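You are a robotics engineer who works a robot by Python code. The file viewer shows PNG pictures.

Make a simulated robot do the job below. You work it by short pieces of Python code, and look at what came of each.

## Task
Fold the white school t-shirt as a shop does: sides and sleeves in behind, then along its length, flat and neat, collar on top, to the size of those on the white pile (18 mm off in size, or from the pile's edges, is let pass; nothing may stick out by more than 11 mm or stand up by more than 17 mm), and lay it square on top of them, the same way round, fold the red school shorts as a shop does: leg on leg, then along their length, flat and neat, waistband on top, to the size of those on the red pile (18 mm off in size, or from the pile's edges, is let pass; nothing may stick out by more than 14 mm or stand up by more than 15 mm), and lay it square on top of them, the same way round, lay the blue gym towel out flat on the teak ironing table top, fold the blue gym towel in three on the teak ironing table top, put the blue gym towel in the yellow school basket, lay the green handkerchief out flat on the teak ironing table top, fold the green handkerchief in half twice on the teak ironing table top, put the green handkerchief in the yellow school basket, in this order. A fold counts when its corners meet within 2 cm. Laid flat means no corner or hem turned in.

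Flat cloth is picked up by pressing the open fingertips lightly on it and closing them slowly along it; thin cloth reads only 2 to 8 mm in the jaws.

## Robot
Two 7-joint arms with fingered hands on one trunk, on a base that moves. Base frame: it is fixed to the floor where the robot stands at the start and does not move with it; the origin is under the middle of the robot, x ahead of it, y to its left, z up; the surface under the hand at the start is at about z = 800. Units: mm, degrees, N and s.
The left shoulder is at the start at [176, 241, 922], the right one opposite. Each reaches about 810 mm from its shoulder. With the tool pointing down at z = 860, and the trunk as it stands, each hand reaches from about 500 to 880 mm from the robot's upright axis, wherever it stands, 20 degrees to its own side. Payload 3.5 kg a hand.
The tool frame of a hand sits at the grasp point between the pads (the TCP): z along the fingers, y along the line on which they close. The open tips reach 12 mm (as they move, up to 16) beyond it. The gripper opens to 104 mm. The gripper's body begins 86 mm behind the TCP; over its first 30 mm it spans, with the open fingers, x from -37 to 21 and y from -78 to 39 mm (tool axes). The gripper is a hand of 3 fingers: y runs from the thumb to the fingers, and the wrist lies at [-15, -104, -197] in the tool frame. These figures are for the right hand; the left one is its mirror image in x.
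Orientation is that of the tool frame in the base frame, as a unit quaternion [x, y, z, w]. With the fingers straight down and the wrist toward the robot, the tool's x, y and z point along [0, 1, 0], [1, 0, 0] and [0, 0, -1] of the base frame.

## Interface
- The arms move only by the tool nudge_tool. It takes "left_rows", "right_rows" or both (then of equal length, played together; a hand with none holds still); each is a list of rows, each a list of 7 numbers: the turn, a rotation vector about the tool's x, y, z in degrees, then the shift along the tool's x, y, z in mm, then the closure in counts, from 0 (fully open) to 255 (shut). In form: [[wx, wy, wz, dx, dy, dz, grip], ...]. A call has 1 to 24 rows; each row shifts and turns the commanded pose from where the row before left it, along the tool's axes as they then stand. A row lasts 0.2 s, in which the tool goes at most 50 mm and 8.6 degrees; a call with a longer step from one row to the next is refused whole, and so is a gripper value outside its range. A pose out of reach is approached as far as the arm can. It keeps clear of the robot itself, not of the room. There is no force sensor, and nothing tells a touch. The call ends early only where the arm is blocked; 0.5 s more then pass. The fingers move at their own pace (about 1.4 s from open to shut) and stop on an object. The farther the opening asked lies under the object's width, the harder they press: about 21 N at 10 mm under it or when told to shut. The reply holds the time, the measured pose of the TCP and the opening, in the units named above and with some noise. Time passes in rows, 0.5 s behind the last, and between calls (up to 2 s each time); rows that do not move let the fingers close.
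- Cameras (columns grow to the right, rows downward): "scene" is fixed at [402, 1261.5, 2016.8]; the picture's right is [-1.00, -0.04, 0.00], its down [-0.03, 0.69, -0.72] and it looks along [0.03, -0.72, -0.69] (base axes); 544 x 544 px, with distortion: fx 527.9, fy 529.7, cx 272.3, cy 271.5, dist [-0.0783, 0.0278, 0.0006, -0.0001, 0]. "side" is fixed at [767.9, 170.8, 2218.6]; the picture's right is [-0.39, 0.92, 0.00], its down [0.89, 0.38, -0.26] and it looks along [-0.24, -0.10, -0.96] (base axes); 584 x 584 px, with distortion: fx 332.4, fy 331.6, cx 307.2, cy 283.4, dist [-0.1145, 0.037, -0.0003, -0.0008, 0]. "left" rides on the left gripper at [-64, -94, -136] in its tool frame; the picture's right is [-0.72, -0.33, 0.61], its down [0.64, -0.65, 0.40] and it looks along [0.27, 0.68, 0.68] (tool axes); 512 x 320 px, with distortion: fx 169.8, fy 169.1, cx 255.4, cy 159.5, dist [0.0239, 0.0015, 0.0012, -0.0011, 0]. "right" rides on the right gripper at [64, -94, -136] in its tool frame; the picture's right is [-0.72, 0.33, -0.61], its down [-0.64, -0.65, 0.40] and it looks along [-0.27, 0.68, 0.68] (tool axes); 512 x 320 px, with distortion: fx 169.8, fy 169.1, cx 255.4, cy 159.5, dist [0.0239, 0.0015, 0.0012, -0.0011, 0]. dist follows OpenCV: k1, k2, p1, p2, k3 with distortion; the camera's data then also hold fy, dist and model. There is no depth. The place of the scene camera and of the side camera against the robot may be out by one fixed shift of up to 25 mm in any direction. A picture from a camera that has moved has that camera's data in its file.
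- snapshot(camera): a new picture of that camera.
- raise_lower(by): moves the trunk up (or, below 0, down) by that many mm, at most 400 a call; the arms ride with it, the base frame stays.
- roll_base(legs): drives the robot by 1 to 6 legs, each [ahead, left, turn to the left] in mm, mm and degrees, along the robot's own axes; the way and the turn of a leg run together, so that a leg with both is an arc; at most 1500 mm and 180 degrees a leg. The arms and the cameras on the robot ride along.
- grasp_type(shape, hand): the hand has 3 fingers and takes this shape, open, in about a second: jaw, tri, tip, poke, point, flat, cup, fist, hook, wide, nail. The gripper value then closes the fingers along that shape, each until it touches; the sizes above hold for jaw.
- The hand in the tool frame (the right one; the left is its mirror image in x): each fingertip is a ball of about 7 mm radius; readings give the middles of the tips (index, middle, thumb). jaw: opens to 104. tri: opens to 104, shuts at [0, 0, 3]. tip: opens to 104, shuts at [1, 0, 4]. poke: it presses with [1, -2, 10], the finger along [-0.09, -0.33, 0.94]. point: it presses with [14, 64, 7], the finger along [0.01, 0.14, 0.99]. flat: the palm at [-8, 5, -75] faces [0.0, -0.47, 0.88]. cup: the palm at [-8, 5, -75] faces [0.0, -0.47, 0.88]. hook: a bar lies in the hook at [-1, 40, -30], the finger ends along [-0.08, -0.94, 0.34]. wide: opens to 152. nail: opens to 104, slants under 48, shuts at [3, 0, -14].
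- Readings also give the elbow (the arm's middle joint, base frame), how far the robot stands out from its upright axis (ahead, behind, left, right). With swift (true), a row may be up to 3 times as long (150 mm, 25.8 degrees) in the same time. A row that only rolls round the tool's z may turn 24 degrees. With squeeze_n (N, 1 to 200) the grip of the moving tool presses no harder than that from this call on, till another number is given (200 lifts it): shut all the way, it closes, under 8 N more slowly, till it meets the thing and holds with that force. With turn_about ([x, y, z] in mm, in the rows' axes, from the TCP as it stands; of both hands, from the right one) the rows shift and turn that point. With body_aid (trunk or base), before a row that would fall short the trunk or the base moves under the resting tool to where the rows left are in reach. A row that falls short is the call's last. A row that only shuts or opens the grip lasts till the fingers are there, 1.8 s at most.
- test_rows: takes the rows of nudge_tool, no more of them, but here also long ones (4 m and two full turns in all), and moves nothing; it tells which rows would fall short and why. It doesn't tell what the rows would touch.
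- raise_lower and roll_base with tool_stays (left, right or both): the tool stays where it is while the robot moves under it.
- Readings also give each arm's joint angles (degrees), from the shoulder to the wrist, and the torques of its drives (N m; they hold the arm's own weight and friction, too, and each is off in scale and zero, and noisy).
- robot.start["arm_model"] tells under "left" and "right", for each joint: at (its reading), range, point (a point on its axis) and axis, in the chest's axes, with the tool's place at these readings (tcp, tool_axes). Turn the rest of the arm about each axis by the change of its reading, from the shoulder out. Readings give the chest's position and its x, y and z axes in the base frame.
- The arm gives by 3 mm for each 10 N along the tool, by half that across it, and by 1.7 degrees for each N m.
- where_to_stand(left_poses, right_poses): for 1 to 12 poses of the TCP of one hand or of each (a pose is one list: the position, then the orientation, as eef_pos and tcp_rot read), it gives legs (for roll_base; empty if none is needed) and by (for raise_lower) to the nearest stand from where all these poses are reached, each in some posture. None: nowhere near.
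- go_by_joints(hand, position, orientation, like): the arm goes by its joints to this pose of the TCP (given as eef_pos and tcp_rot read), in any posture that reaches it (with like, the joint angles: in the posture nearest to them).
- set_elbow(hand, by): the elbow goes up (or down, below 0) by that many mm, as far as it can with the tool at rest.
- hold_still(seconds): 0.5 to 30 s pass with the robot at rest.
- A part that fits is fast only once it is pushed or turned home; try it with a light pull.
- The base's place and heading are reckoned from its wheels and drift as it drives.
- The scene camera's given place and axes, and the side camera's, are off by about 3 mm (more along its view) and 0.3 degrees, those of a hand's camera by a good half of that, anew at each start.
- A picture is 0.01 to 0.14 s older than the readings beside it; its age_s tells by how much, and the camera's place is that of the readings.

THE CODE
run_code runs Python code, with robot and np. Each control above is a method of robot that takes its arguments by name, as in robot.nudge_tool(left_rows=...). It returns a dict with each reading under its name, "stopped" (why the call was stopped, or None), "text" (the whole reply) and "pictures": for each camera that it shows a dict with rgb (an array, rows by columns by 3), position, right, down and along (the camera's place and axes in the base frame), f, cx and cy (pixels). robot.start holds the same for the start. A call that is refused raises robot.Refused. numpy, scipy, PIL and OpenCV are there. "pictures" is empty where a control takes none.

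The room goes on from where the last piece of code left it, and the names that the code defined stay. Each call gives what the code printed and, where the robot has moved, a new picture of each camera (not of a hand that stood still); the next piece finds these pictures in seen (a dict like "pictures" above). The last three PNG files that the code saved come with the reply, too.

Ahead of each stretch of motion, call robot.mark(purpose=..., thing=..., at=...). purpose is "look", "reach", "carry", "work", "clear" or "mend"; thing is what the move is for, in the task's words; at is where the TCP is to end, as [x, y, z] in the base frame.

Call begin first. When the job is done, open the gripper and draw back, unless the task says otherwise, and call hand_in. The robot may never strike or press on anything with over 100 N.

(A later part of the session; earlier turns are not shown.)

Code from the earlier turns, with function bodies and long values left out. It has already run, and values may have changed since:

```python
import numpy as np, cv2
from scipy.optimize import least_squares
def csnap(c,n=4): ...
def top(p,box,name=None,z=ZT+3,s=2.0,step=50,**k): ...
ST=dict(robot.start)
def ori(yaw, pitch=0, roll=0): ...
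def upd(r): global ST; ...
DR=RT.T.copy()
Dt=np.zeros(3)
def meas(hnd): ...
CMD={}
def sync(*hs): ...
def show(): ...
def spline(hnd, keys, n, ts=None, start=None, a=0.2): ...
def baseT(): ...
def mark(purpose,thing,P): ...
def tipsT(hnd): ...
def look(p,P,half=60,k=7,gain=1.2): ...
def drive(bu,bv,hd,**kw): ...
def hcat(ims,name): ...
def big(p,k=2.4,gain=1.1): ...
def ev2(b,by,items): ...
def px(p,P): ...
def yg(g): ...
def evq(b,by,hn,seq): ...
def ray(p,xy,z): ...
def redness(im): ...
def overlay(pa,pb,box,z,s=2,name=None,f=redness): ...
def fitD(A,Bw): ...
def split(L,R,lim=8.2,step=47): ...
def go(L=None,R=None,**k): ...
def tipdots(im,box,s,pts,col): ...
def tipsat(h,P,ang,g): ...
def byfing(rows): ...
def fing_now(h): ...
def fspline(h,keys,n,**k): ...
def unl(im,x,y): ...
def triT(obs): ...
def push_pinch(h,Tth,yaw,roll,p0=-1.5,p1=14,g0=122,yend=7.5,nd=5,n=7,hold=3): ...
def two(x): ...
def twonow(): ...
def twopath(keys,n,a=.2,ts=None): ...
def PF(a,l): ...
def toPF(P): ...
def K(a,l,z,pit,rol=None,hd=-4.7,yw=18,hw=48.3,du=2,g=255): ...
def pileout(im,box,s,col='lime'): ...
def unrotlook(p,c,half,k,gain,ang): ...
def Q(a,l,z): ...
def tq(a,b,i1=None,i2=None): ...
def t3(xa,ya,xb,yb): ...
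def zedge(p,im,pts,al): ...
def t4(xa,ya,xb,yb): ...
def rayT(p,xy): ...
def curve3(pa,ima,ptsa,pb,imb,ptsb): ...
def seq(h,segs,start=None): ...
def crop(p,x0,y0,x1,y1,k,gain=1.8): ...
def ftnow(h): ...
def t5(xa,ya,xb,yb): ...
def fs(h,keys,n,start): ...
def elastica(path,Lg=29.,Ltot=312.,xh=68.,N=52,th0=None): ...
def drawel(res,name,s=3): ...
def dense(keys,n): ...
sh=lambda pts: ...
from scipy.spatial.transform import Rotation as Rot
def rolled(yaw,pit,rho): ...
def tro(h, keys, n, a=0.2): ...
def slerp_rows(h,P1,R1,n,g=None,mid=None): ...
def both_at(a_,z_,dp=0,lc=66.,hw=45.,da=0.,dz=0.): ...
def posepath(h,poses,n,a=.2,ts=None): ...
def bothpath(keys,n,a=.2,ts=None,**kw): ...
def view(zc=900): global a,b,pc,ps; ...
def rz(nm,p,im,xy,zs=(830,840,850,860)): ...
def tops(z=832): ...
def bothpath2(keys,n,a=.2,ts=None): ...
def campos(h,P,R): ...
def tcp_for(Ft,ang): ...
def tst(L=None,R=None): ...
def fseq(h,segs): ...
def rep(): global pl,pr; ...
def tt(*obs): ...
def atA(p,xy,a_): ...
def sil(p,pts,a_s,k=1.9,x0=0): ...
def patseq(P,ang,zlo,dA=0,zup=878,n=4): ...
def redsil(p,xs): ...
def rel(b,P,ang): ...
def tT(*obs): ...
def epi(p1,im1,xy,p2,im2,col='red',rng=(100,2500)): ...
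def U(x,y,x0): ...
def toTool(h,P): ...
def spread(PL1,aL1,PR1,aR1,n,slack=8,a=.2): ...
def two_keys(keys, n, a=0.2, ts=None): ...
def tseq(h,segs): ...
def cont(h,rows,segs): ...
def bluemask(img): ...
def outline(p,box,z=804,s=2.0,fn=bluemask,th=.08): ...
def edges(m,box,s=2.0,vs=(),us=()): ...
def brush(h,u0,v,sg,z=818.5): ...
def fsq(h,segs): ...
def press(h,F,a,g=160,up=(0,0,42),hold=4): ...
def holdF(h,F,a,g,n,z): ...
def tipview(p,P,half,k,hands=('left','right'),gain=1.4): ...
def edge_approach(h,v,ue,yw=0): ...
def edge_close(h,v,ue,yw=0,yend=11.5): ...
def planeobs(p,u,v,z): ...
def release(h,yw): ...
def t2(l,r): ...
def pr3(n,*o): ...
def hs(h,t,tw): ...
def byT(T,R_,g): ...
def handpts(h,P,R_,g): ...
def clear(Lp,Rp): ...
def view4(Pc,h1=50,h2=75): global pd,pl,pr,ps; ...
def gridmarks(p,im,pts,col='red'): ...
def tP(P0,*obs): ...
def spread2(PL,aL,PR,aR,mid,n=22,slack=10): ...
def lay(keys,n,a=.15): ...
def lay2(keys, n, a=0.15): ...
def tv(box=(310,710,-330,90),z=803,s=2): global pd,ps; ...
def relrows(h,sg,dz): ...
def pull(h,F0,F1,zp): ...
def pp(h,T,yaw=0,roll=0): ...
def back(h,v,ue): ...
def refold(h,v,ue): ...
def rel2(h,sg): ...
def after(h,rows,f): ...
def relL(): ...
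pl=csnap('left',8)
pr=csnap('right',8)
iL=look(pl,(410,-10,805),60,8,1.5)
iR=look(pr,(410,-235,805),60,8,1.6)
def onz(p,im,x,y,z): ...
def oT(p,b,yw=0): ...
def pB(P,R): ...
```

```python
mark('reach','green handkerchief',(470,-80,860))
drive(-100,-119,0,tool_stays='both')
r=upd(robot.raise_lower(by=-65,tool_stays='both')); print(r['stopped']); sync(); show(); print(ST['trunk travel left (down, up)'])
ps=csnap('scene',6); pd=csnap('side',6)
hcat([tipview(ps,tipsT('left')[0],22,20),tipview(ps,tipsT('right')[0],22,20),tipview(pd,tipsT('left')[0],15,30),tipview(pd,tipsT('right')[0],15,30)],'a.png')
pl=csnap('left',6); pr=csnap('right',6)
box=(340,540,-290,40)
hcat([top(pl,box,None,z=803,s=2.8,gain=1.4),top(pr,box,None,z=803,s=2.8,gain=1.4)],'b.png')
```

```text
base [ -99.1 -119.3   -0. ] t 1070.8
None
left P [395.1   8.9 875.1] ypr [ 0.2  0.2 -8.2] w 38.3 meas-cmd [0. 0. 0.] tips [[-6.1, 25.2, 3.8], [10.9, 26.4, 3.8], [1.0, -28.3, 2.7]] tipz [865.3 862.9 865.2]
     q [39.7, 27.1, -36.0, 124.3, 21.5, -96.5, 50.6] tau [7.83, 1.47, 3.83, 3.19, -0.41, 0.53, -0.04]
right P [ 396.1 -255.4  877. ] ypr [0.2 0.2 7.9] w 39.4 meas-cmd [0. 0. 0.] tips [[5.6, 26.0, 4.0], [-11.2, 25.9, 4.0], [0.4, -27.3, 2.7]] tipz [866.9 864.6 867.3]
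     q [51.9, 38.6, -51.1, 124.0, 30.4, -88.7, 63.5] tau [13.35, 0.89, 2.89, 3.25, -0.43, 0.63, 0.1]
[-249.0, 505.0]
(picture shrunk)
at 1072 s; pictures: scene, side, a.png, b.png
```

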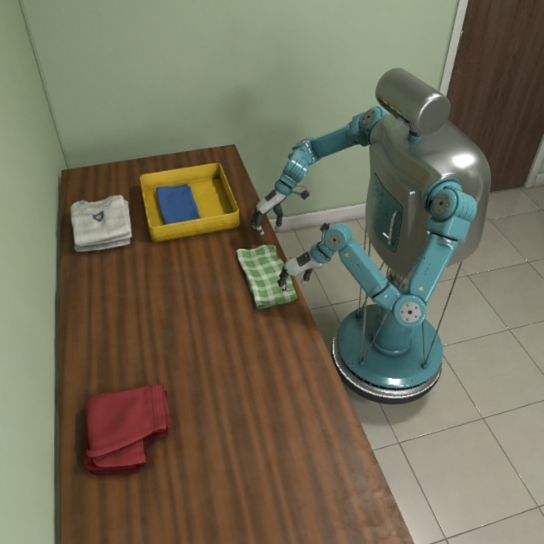

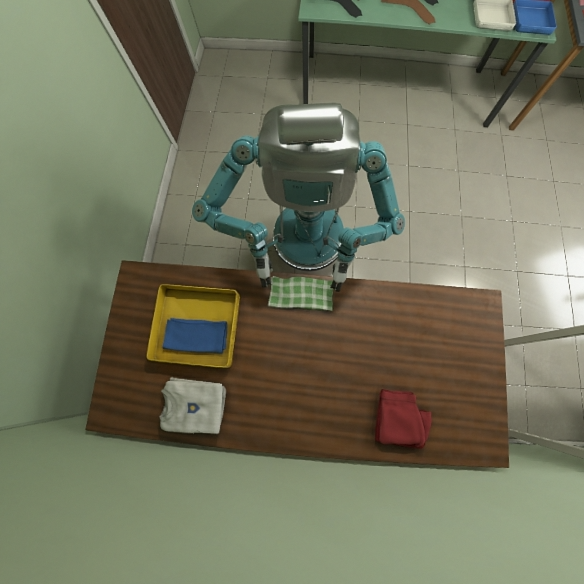

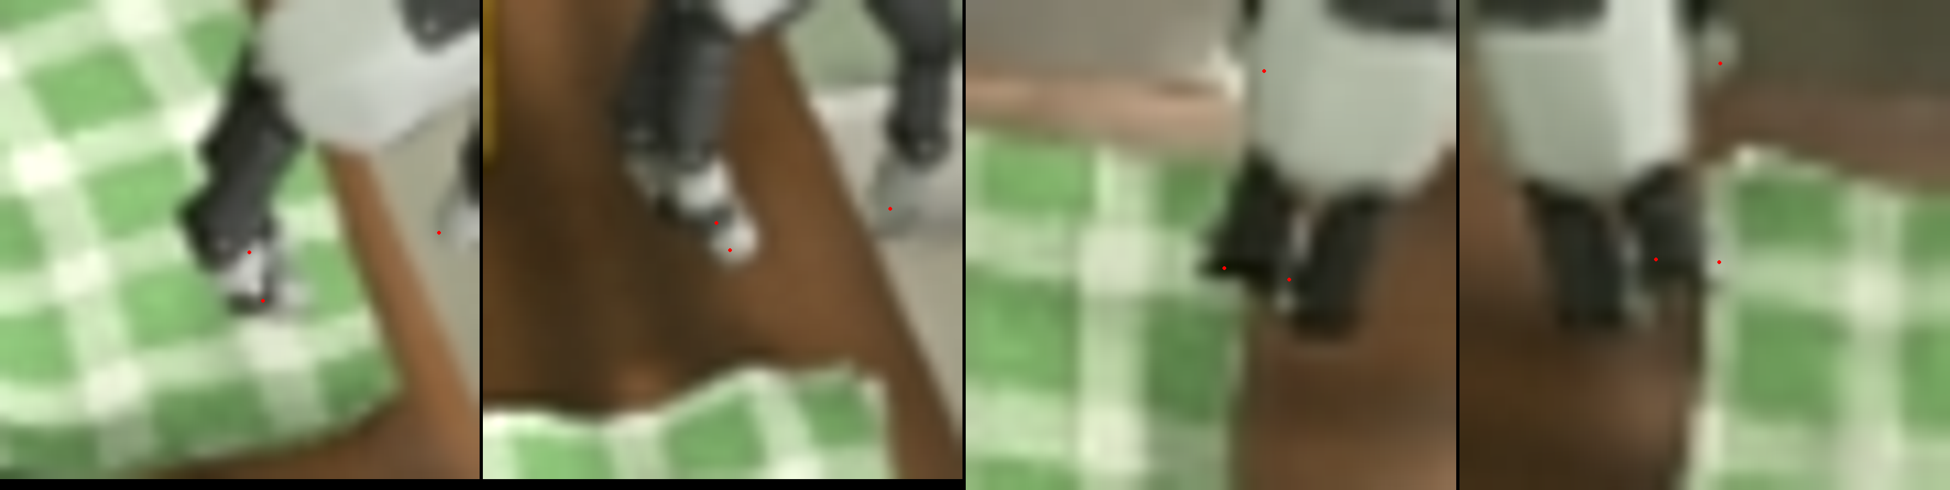

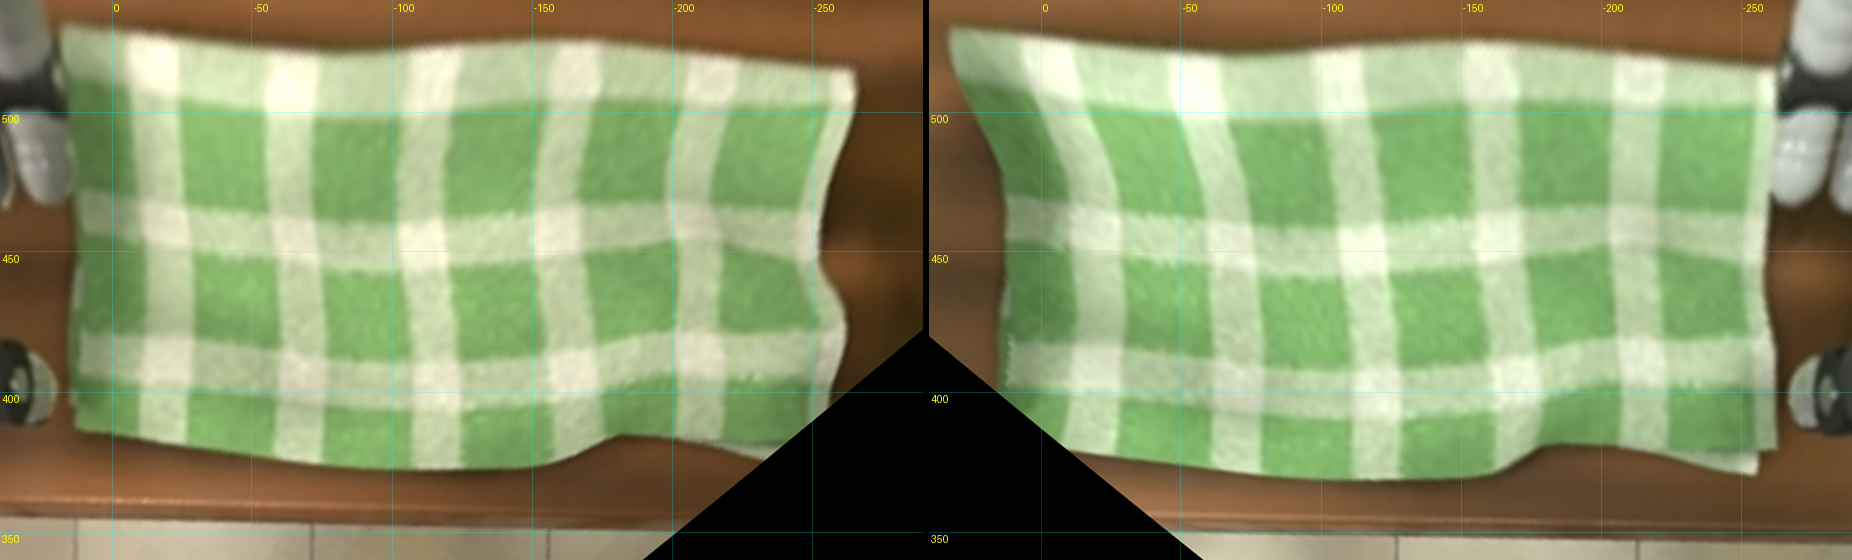

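```python
def Fp(F,R_,g): return (np.array(F,float)-R_@np.array([0,yg(g),3.5]),R_,g)
def zf(b,zb=802.5): return zb+7+11*abs(np.sin(np.radians(b)))
def iron(h,sg,v0,v1,u0,u1):
    a0=(0,-8,-23*sg); a1=(0,-8,-4*sg)
    return fsq(h,[([(((u0+425)/2+15,(v0+fing_now(h)[1])/2,866),(0,-5,-17*sg),160),((u0,v0,838),a0,160),((u0,v0,zf(23)),a0,160)],10,.2),
                  ([(((u0+u1)/2,(v0+v1)/2,zf(12)),(0,-8,-12*sg),160),((u1,v1,zf(4)),a1,160)],9,.2),([((u1,v1,zf(4)),a1,160)],1),([((u1-3,v1,836),a1,160)],3,.25)])
Ll=iron('left',1,-76,-2,496,499); Rr=iron('right',-1,-162,-246,500,501)
print(tst(Ll,Rr),min(clear(a_,b_)[0] for a_,b_ in zip(Ll,Rr)))
mark('work','green handkerchief',Ll[-1][0])
go(Ll,Rr); show()
pl=csnap('left',6); pr=csnap('right',6)
hcat([big(pl,1.9,1.3),big(pr,1.9,1.3)],'a.png')
tv((330,570,-330,70),803,2.2)
```

```text
every row is in reach 45
left P [468.7   0.6 843.2] ypr [-0.1 -8.  -4.2] w 38.2 meas-cmd [-1.2  2.1  0. ] tips [[-6.1, 25.2, 3.8], [10.7, 26.2, 3.9], [1.0, -28.3, 2.7]] tipz [829.4 827.9 837.4]
     q [50.9, 18.0, -38.3, 96.3, 24.3, -92.2, 40.9] tau [10.9, 0.3, 4.19, 3.9, -0.24, 0.41, 0.09]
right P [ 471.9 -247.9  842. ] ypr [-0.1 -8.3  4.4] w 38.9 meas-cmd [-0.1 -1.4 -1.2] tips [[5.6, 26.0, 4.0], [-11.2, 25.9, 4.0], [0.4, -27.3, 2.7]] tipz [827.7 826.5 836.3]
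     q [60.6, 27.1, -53.6, 95.5, 36.0, -84.9, 50.8] tau [18.48, 0.45, 3.33, 4.33, -0.18, 0.38, 0.07]
at 1077 s; pictures: scene, right, left, side, a.png, b.png
```

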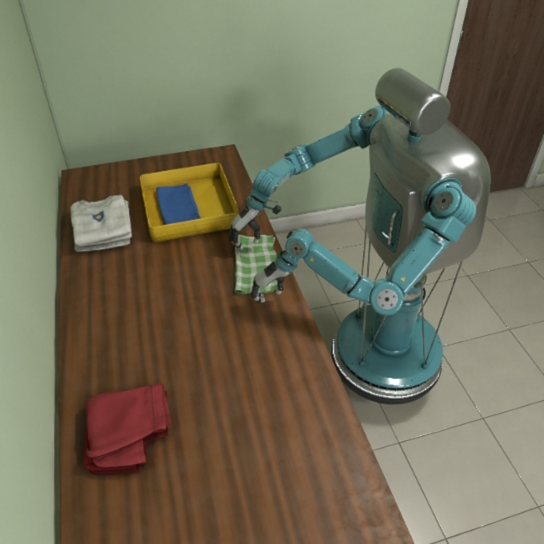

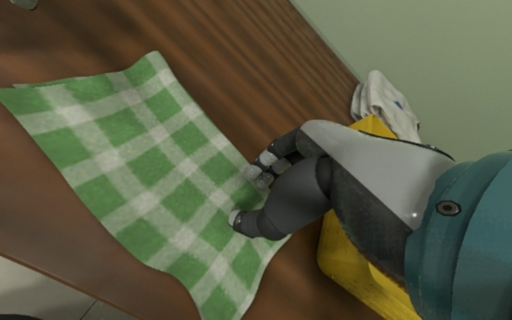

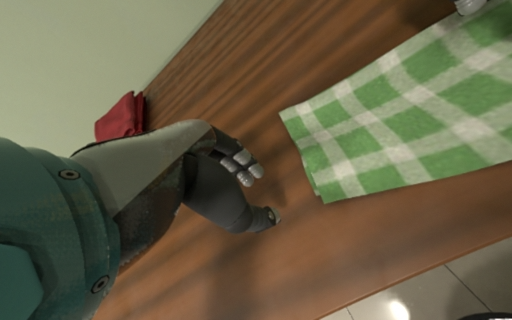

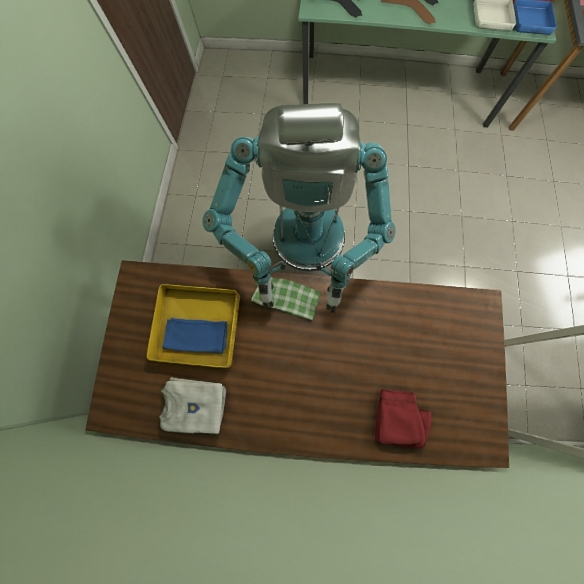

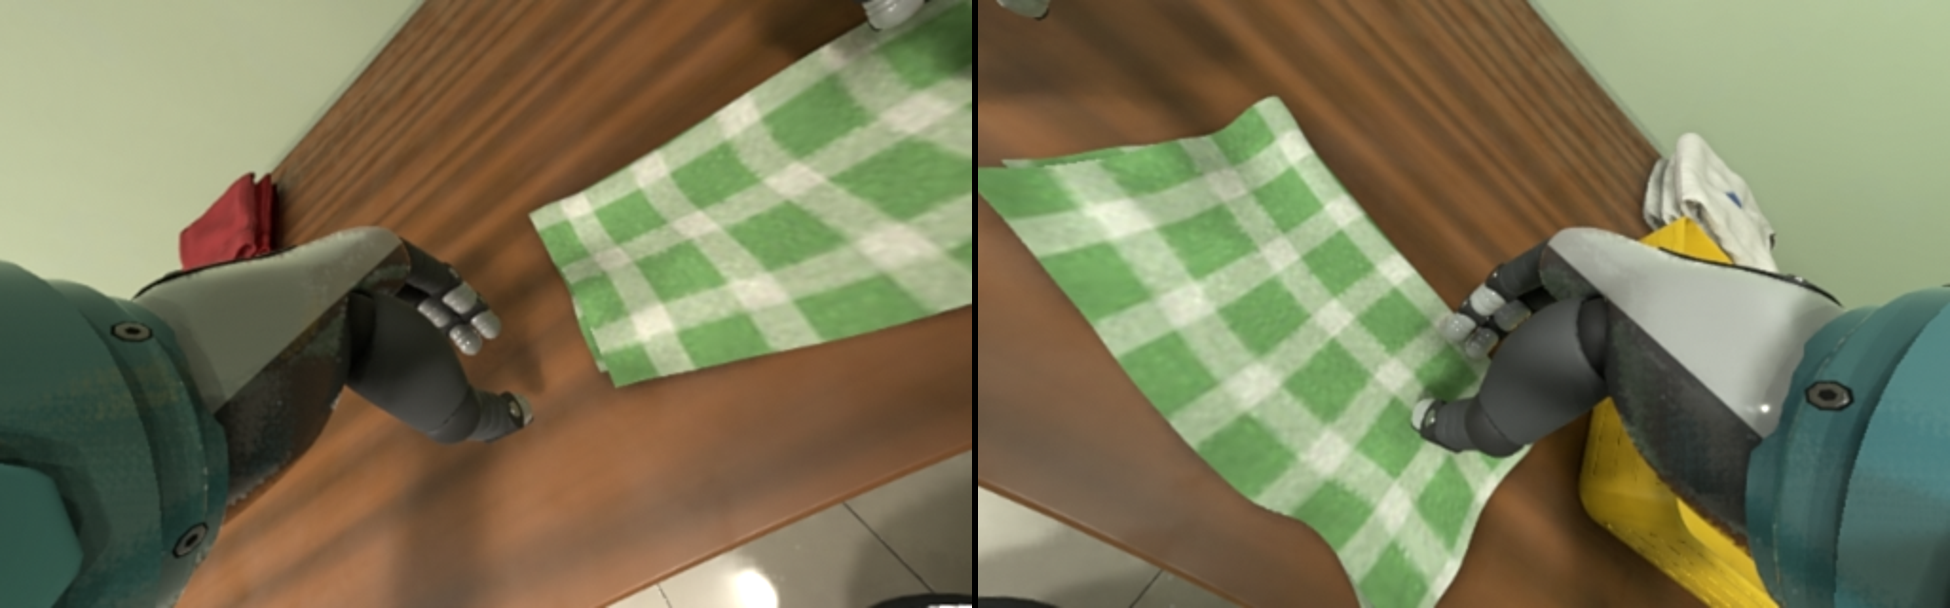

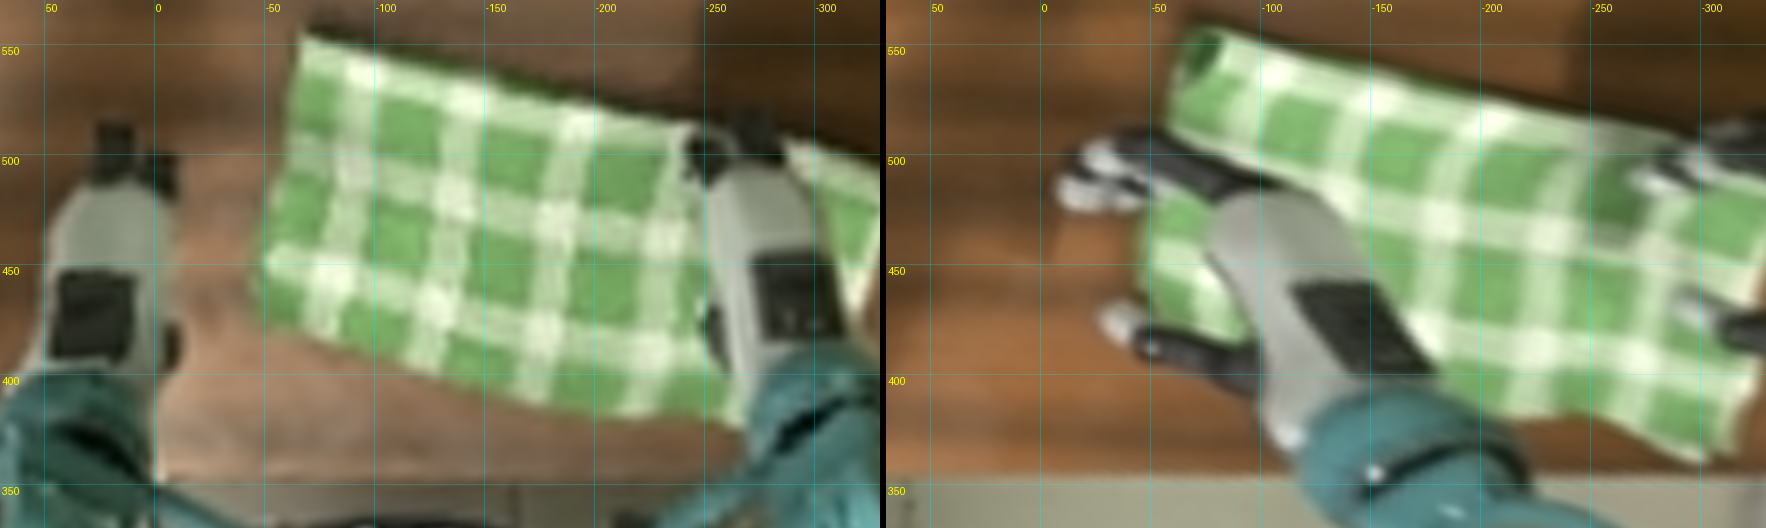

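```python
C0=np.array([458,-189.]); y0=-88
Ll=spline('left',[((468,-70,880),(-35,-3,0),100),((C0[0],C0[1]+12,862),(y0+8,-.5,0),30),((C0[0],C0[1],842),(y0,-.5,0),25)],16,a=.2)
Rr=posepath('right',[(np.array([450,-275,880.]),oT(0,8),160),(np.array([350,-330,880.]),oT(28,16),120)],12)+[]
Rr+=[Rr[-1]]*4
print(tst(Ll,Rr),min(clear(a_,b_)[0] for a_,b_ in zip(Ll,Rr)))
def rotrows(C0,y0,dy,Cm,C1,zt):
    a0=(y0,-.5,0); a1=(y0+dy,-.5,0)
    return seq('left',[([((*C0,zt),a0,25)],5,.25),([((*C0,zt),a0,25)],1),
        ([((C0[0]+.65*(Cm[0]-C0[0]),C0[1]+.35*(Cm[1]-C0[1]),zt),(y0+dy*.3,-.5,0),25),((*Cm,zt),(y0+dy*.74,-.5,0),25),((Cm[0]-8,C1[1],zt),a1,25)],20,.15)])
L2=after('left',Ll,lambda: rotrows(C0,y0,103,(516,-135),(452,-119),809.6))
print(tst((Ll+L2)[::2],(Rr+[Rr[-1]]*len(L2))[::2]),min(clear(a_,Rr[-1])[0] for a_ in L2))
```

```text
every row is in reach 82
every row is in reach 83
at 1077 s; pictures: scene, side
```

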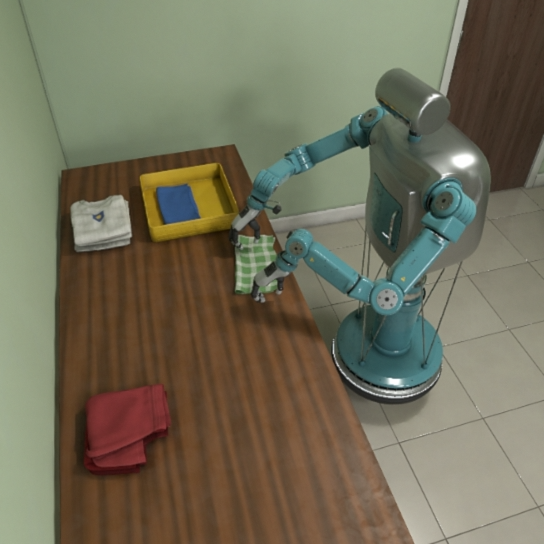

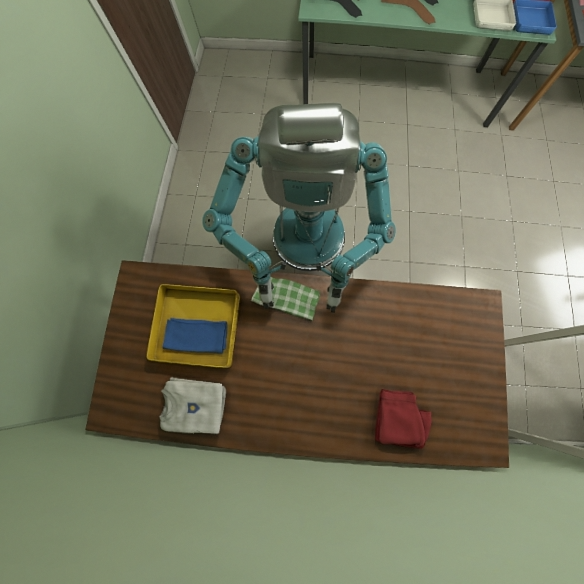

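```python
mark('reach','green handkerchief',(*C0,809.6))
go(Ll+L2[:6],Rr); show()
pl=csnap('left',6); pr=csnap('right',6)
hcat([big(pl,1.9,1.3),big(pr,1.9,1.3)],'a.png')
tv((330,590,-360,-20),803,2.6)
```

```text
left P [ 457.5 -187.4  812.4] ypr [-87.9   0.1  -0. ] w 94.1 meas-cmd [-0.5  1.6  2.8] tips [[-6.3, 53.5, 4.0], [10.6, 53.2, 4.4], [0.7, -54.7, 3.3]] tipz [801.5 801.1 802. ]
     q [67.2, -1.6, -53.2, 53.8, 69.3, -70.1, -49.6] tau [10.63, -1.27, 2.95, 2.7, -0.05, 0.03, 0.08]
right P [ 350.9 -330.7  878.9] ypr [ 7.4 28.9 13.8] w 53.0 meas-cmd [ 0.9 -0.7 -1.1] tips [[7.0, 33.6, 4.0], [-11.8, 33.8, 3.6], [-0.4, -35.2, 2.6]] tipz [885.9 881.9 853.1]
     q [12.0, 65.9, -36.3, 141.3, -9.9, -50.2, 84.2] tau [7.18, 5.22, 2.62, 4.4, -0.43, 0.46, 0.13]
at 1083 s; pictures: scene, right, left, side, a.png, b.png
```

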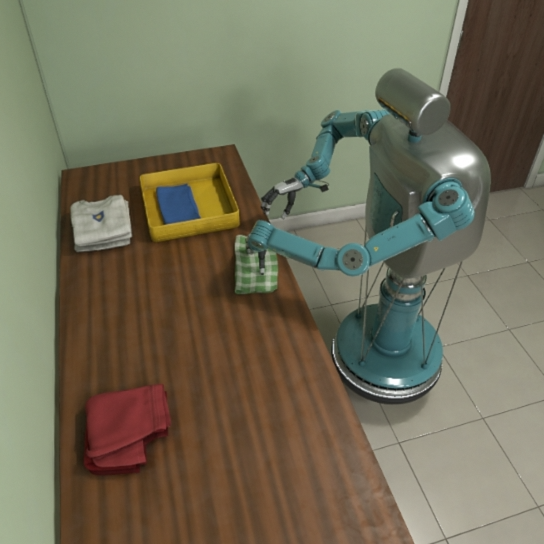

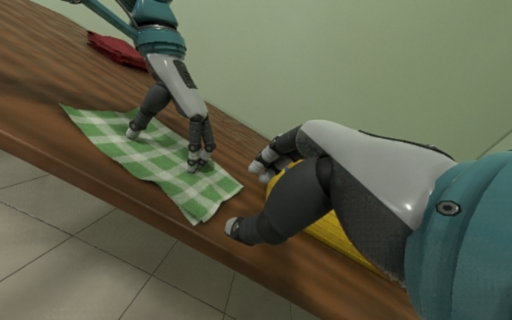

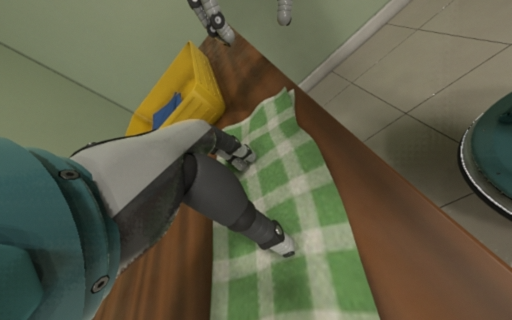

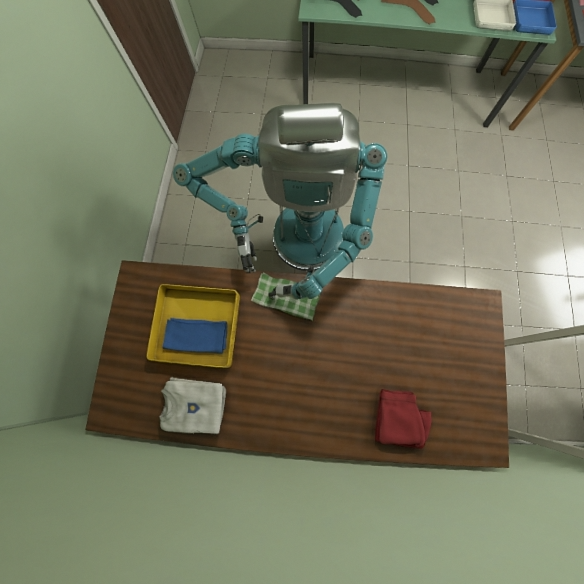

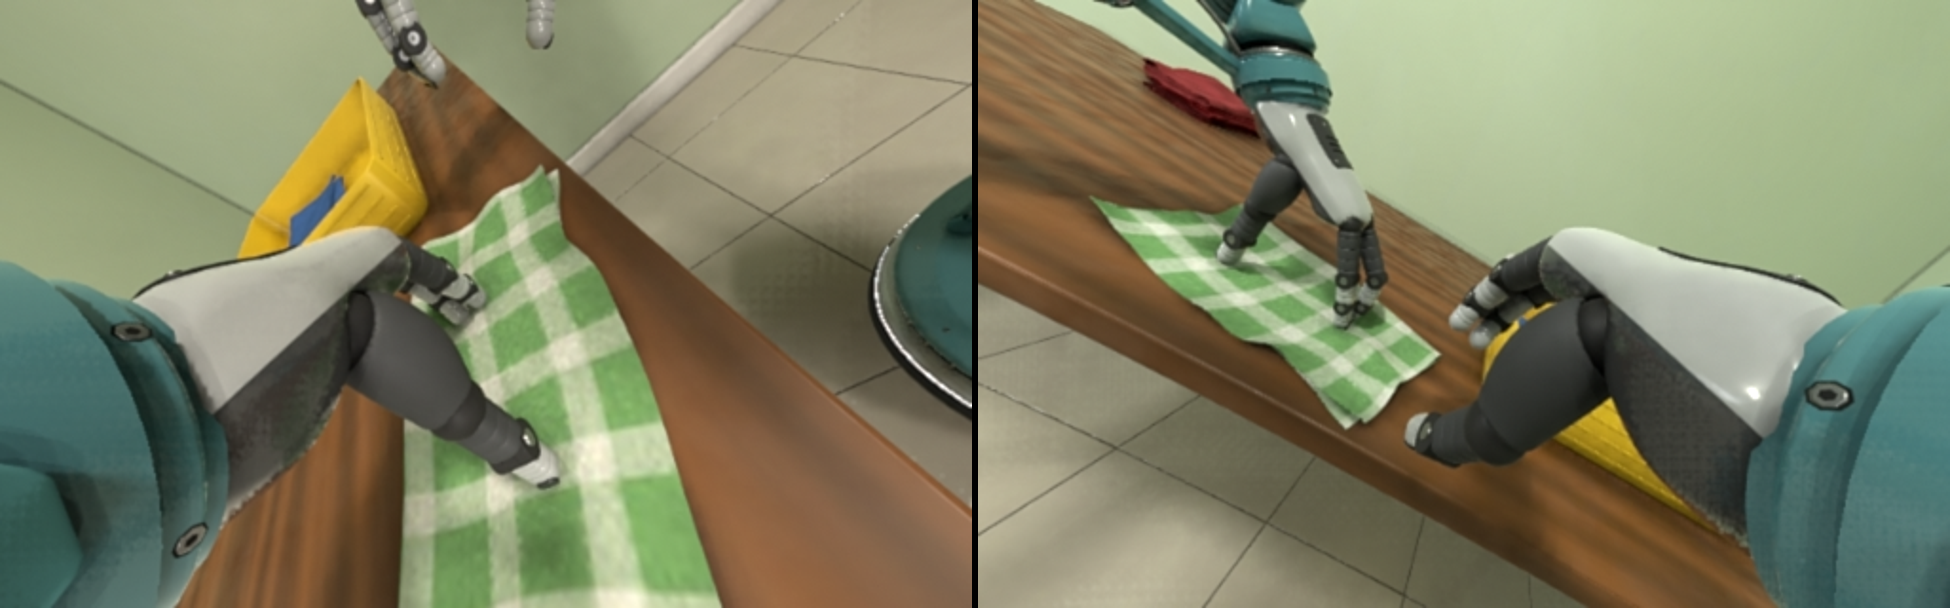

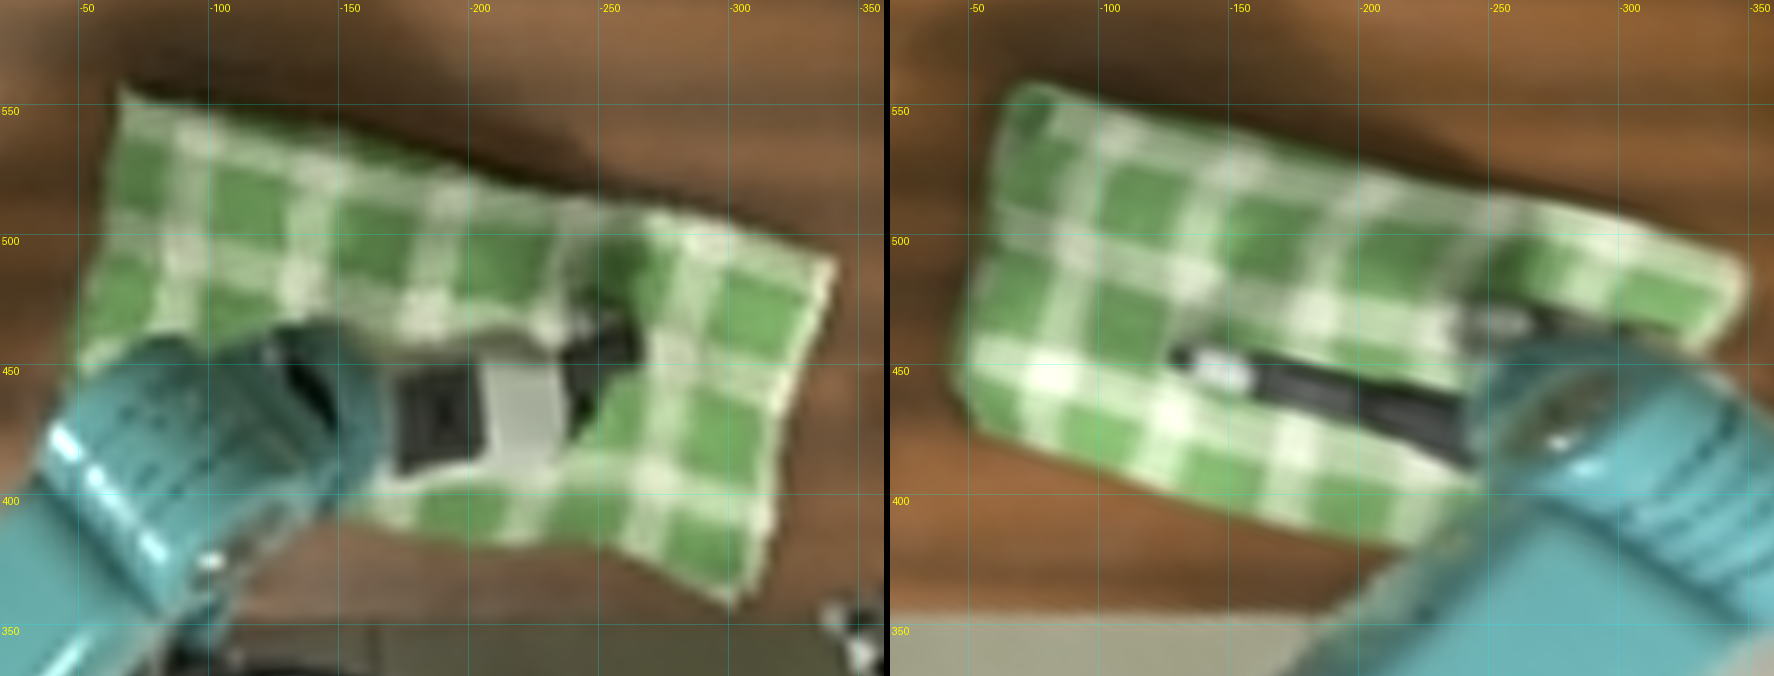

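```python
L3=L2[6:]
mark('work','green handkerchief',L3[-1][0])
go(L3,None); show()
pl=csnap('left',6); pr=csnap('right',6)
hcat([big(pl,1.9,1.3),big(pr,1.9,1.3)],'a.png')
tv((330,680,-260,20),803,2.6)
```

```text
left P [ 508.3 -119.4  812.1] ypr [14.8  0.2 -0. ] w 94.4 meas-cmd [ 0.3 -0.4  2.5] tips [[-6.3, 53.5, 4.0], [10.6, 53.2, 4.4], [0.7, -54.7, 3.3]] tipz [801.3 800.8 801.7]
     q [62.3, -1.4, -59.3, 70.0, 8.4, -87.4, 68.8] tau [9.28, -1.77, 3.22, 1.72, 0.09, -0.39, 0.09]
right P [ 351.  -330.9  879. ] ypr [ 7.4 28.9 14. ] w 53.0 meas-cmd [ 1.  -0.9 -1. ] tips [[7.0, 33.6, 4.0], [-11.8, 33.8, 3.6], [-0.4, -35.2, 2.6]] tipz [886.1 882.  853.2]
     q [12.0, 65.9, -36.3, 141.3, -9.8, -50.2, 84.2] tau [6.98, 5.97, 2.65, 4.64, -0.5, 0.42, 0.19]
at 1087 s; pictures: scene, left, side, a.png, b.png
```

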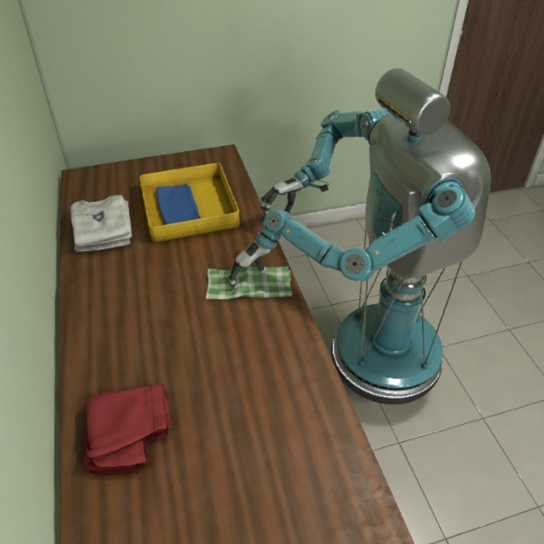

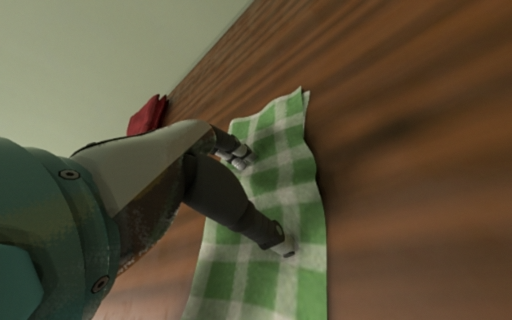

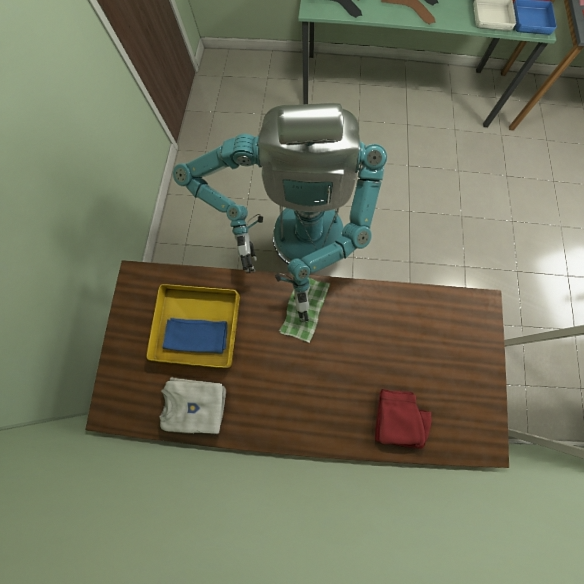

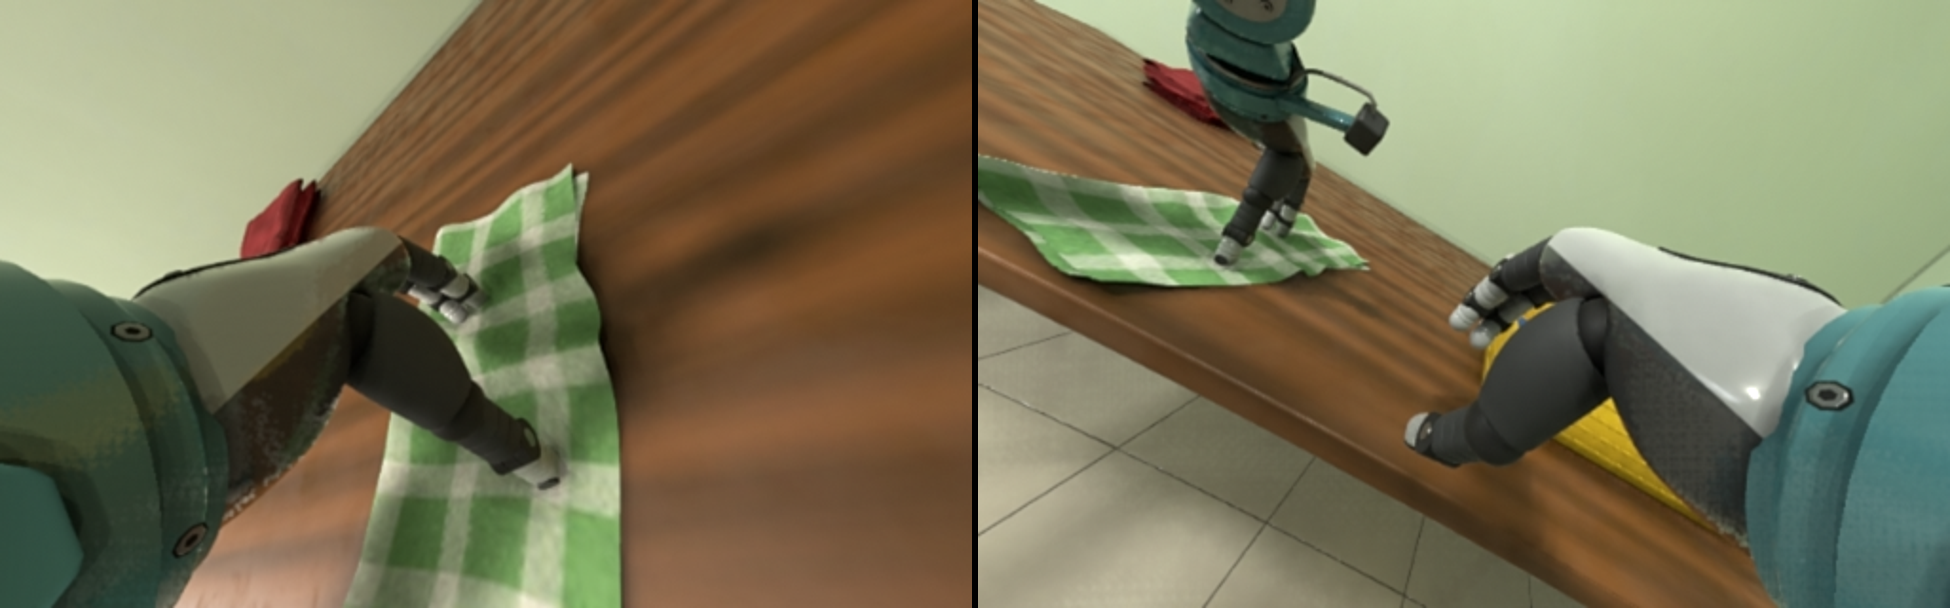

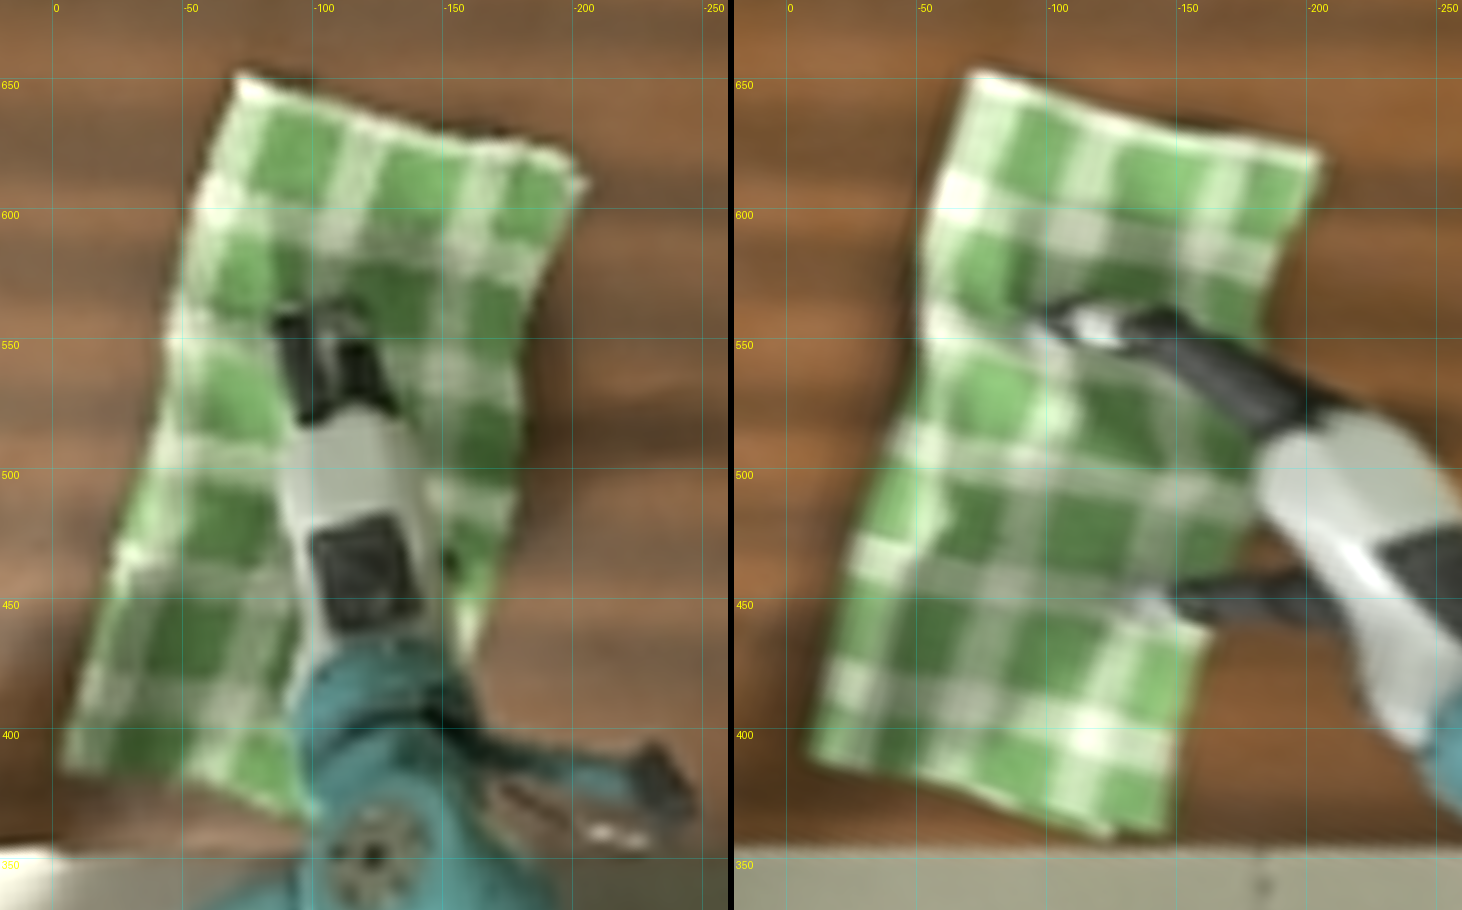

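```python
L4=seq('left',[([((508,-119,809.0),(15,.4,0),25)],1),([((492,-126,809.0),(27,.4,0),25),((458,-131,809.0),(29.5,.4,0),25)],9,.2)])
Rp=(CMD['right'][0],CMD['right'][1],120)
print(tst(L4,None),min(clear(a_,Rp)[0] for a_ in L4))
Rr=posepath('right',[(np.array([322,-345,862.]),oT(36,20),100)],10)
print(tst(L4,Rr),min(clear(a_,b_)[0] for a_,b_ in zip(L4,Rr)))
```

```text
every row is in reach 70
every row is in reach 97
at 1087 s; pictures: scene, side
```

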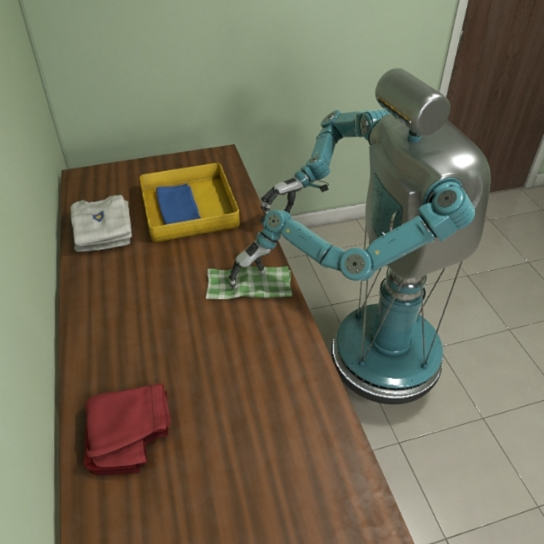

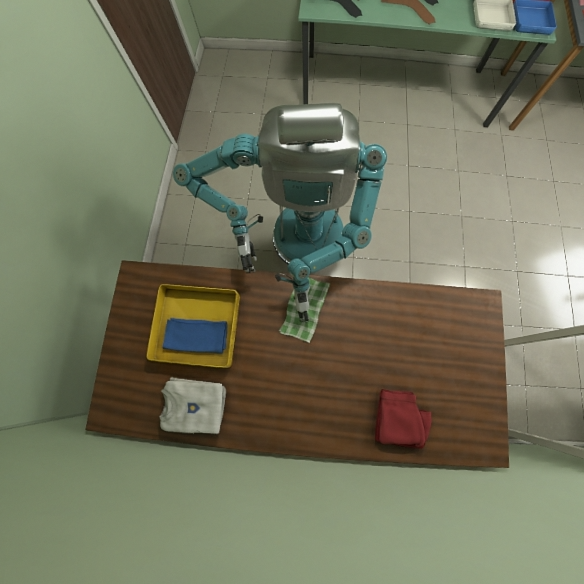

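```python
mark('work','green handkerchief',L4[-1][0])
go(L4,None); show()
pl=csnap('left',6); pr=csnap('right',6)
hcat([big(pl,1.9,1.3),big(pr,1.9,1.3)],'a.png')
tv((280,630,-260,20),803,2.6)
```

```text
left P [ 457.8 -128.   811.9] ypr [29.5  0.5 -0. ] w 94.1 meas-cmd [-0.2  3.   2.9] tips [[-6.3, 53.5, 4.0], [10.5, 55.1, 4.3], [-0.7, -55.0, 2.8]] tipz [801.4 801.1 801.6]
     q [67.2, -1.4, -73.5, 75.6, 16.2, -100.9, 94.0] tau [9.41, -2.48, 3.75, 1.95, 0.02, -0.19, 0.01]
right P [ 351.1 -330.9  879. ] ypr [ 7.4 28.9 14. ] w 53.0 meas-cmd [ 1.1 -0.9 -1. ] tips [[7.0, 33.6, 4.0], [-11.8, 33.8, 3.6], [-0.4, -35.2, 2.6]] tipz [886.1 882.  853.2]
     q [12.0, 65.9, -36.3, 141.3, -9.8, -50.2, 84.2] tau [6.84, 5.83, 2.57, 4.63, -0.5, 0.4, 0.17]
at 1090 s; pictures: scene, left, side, a.png, b.png
```

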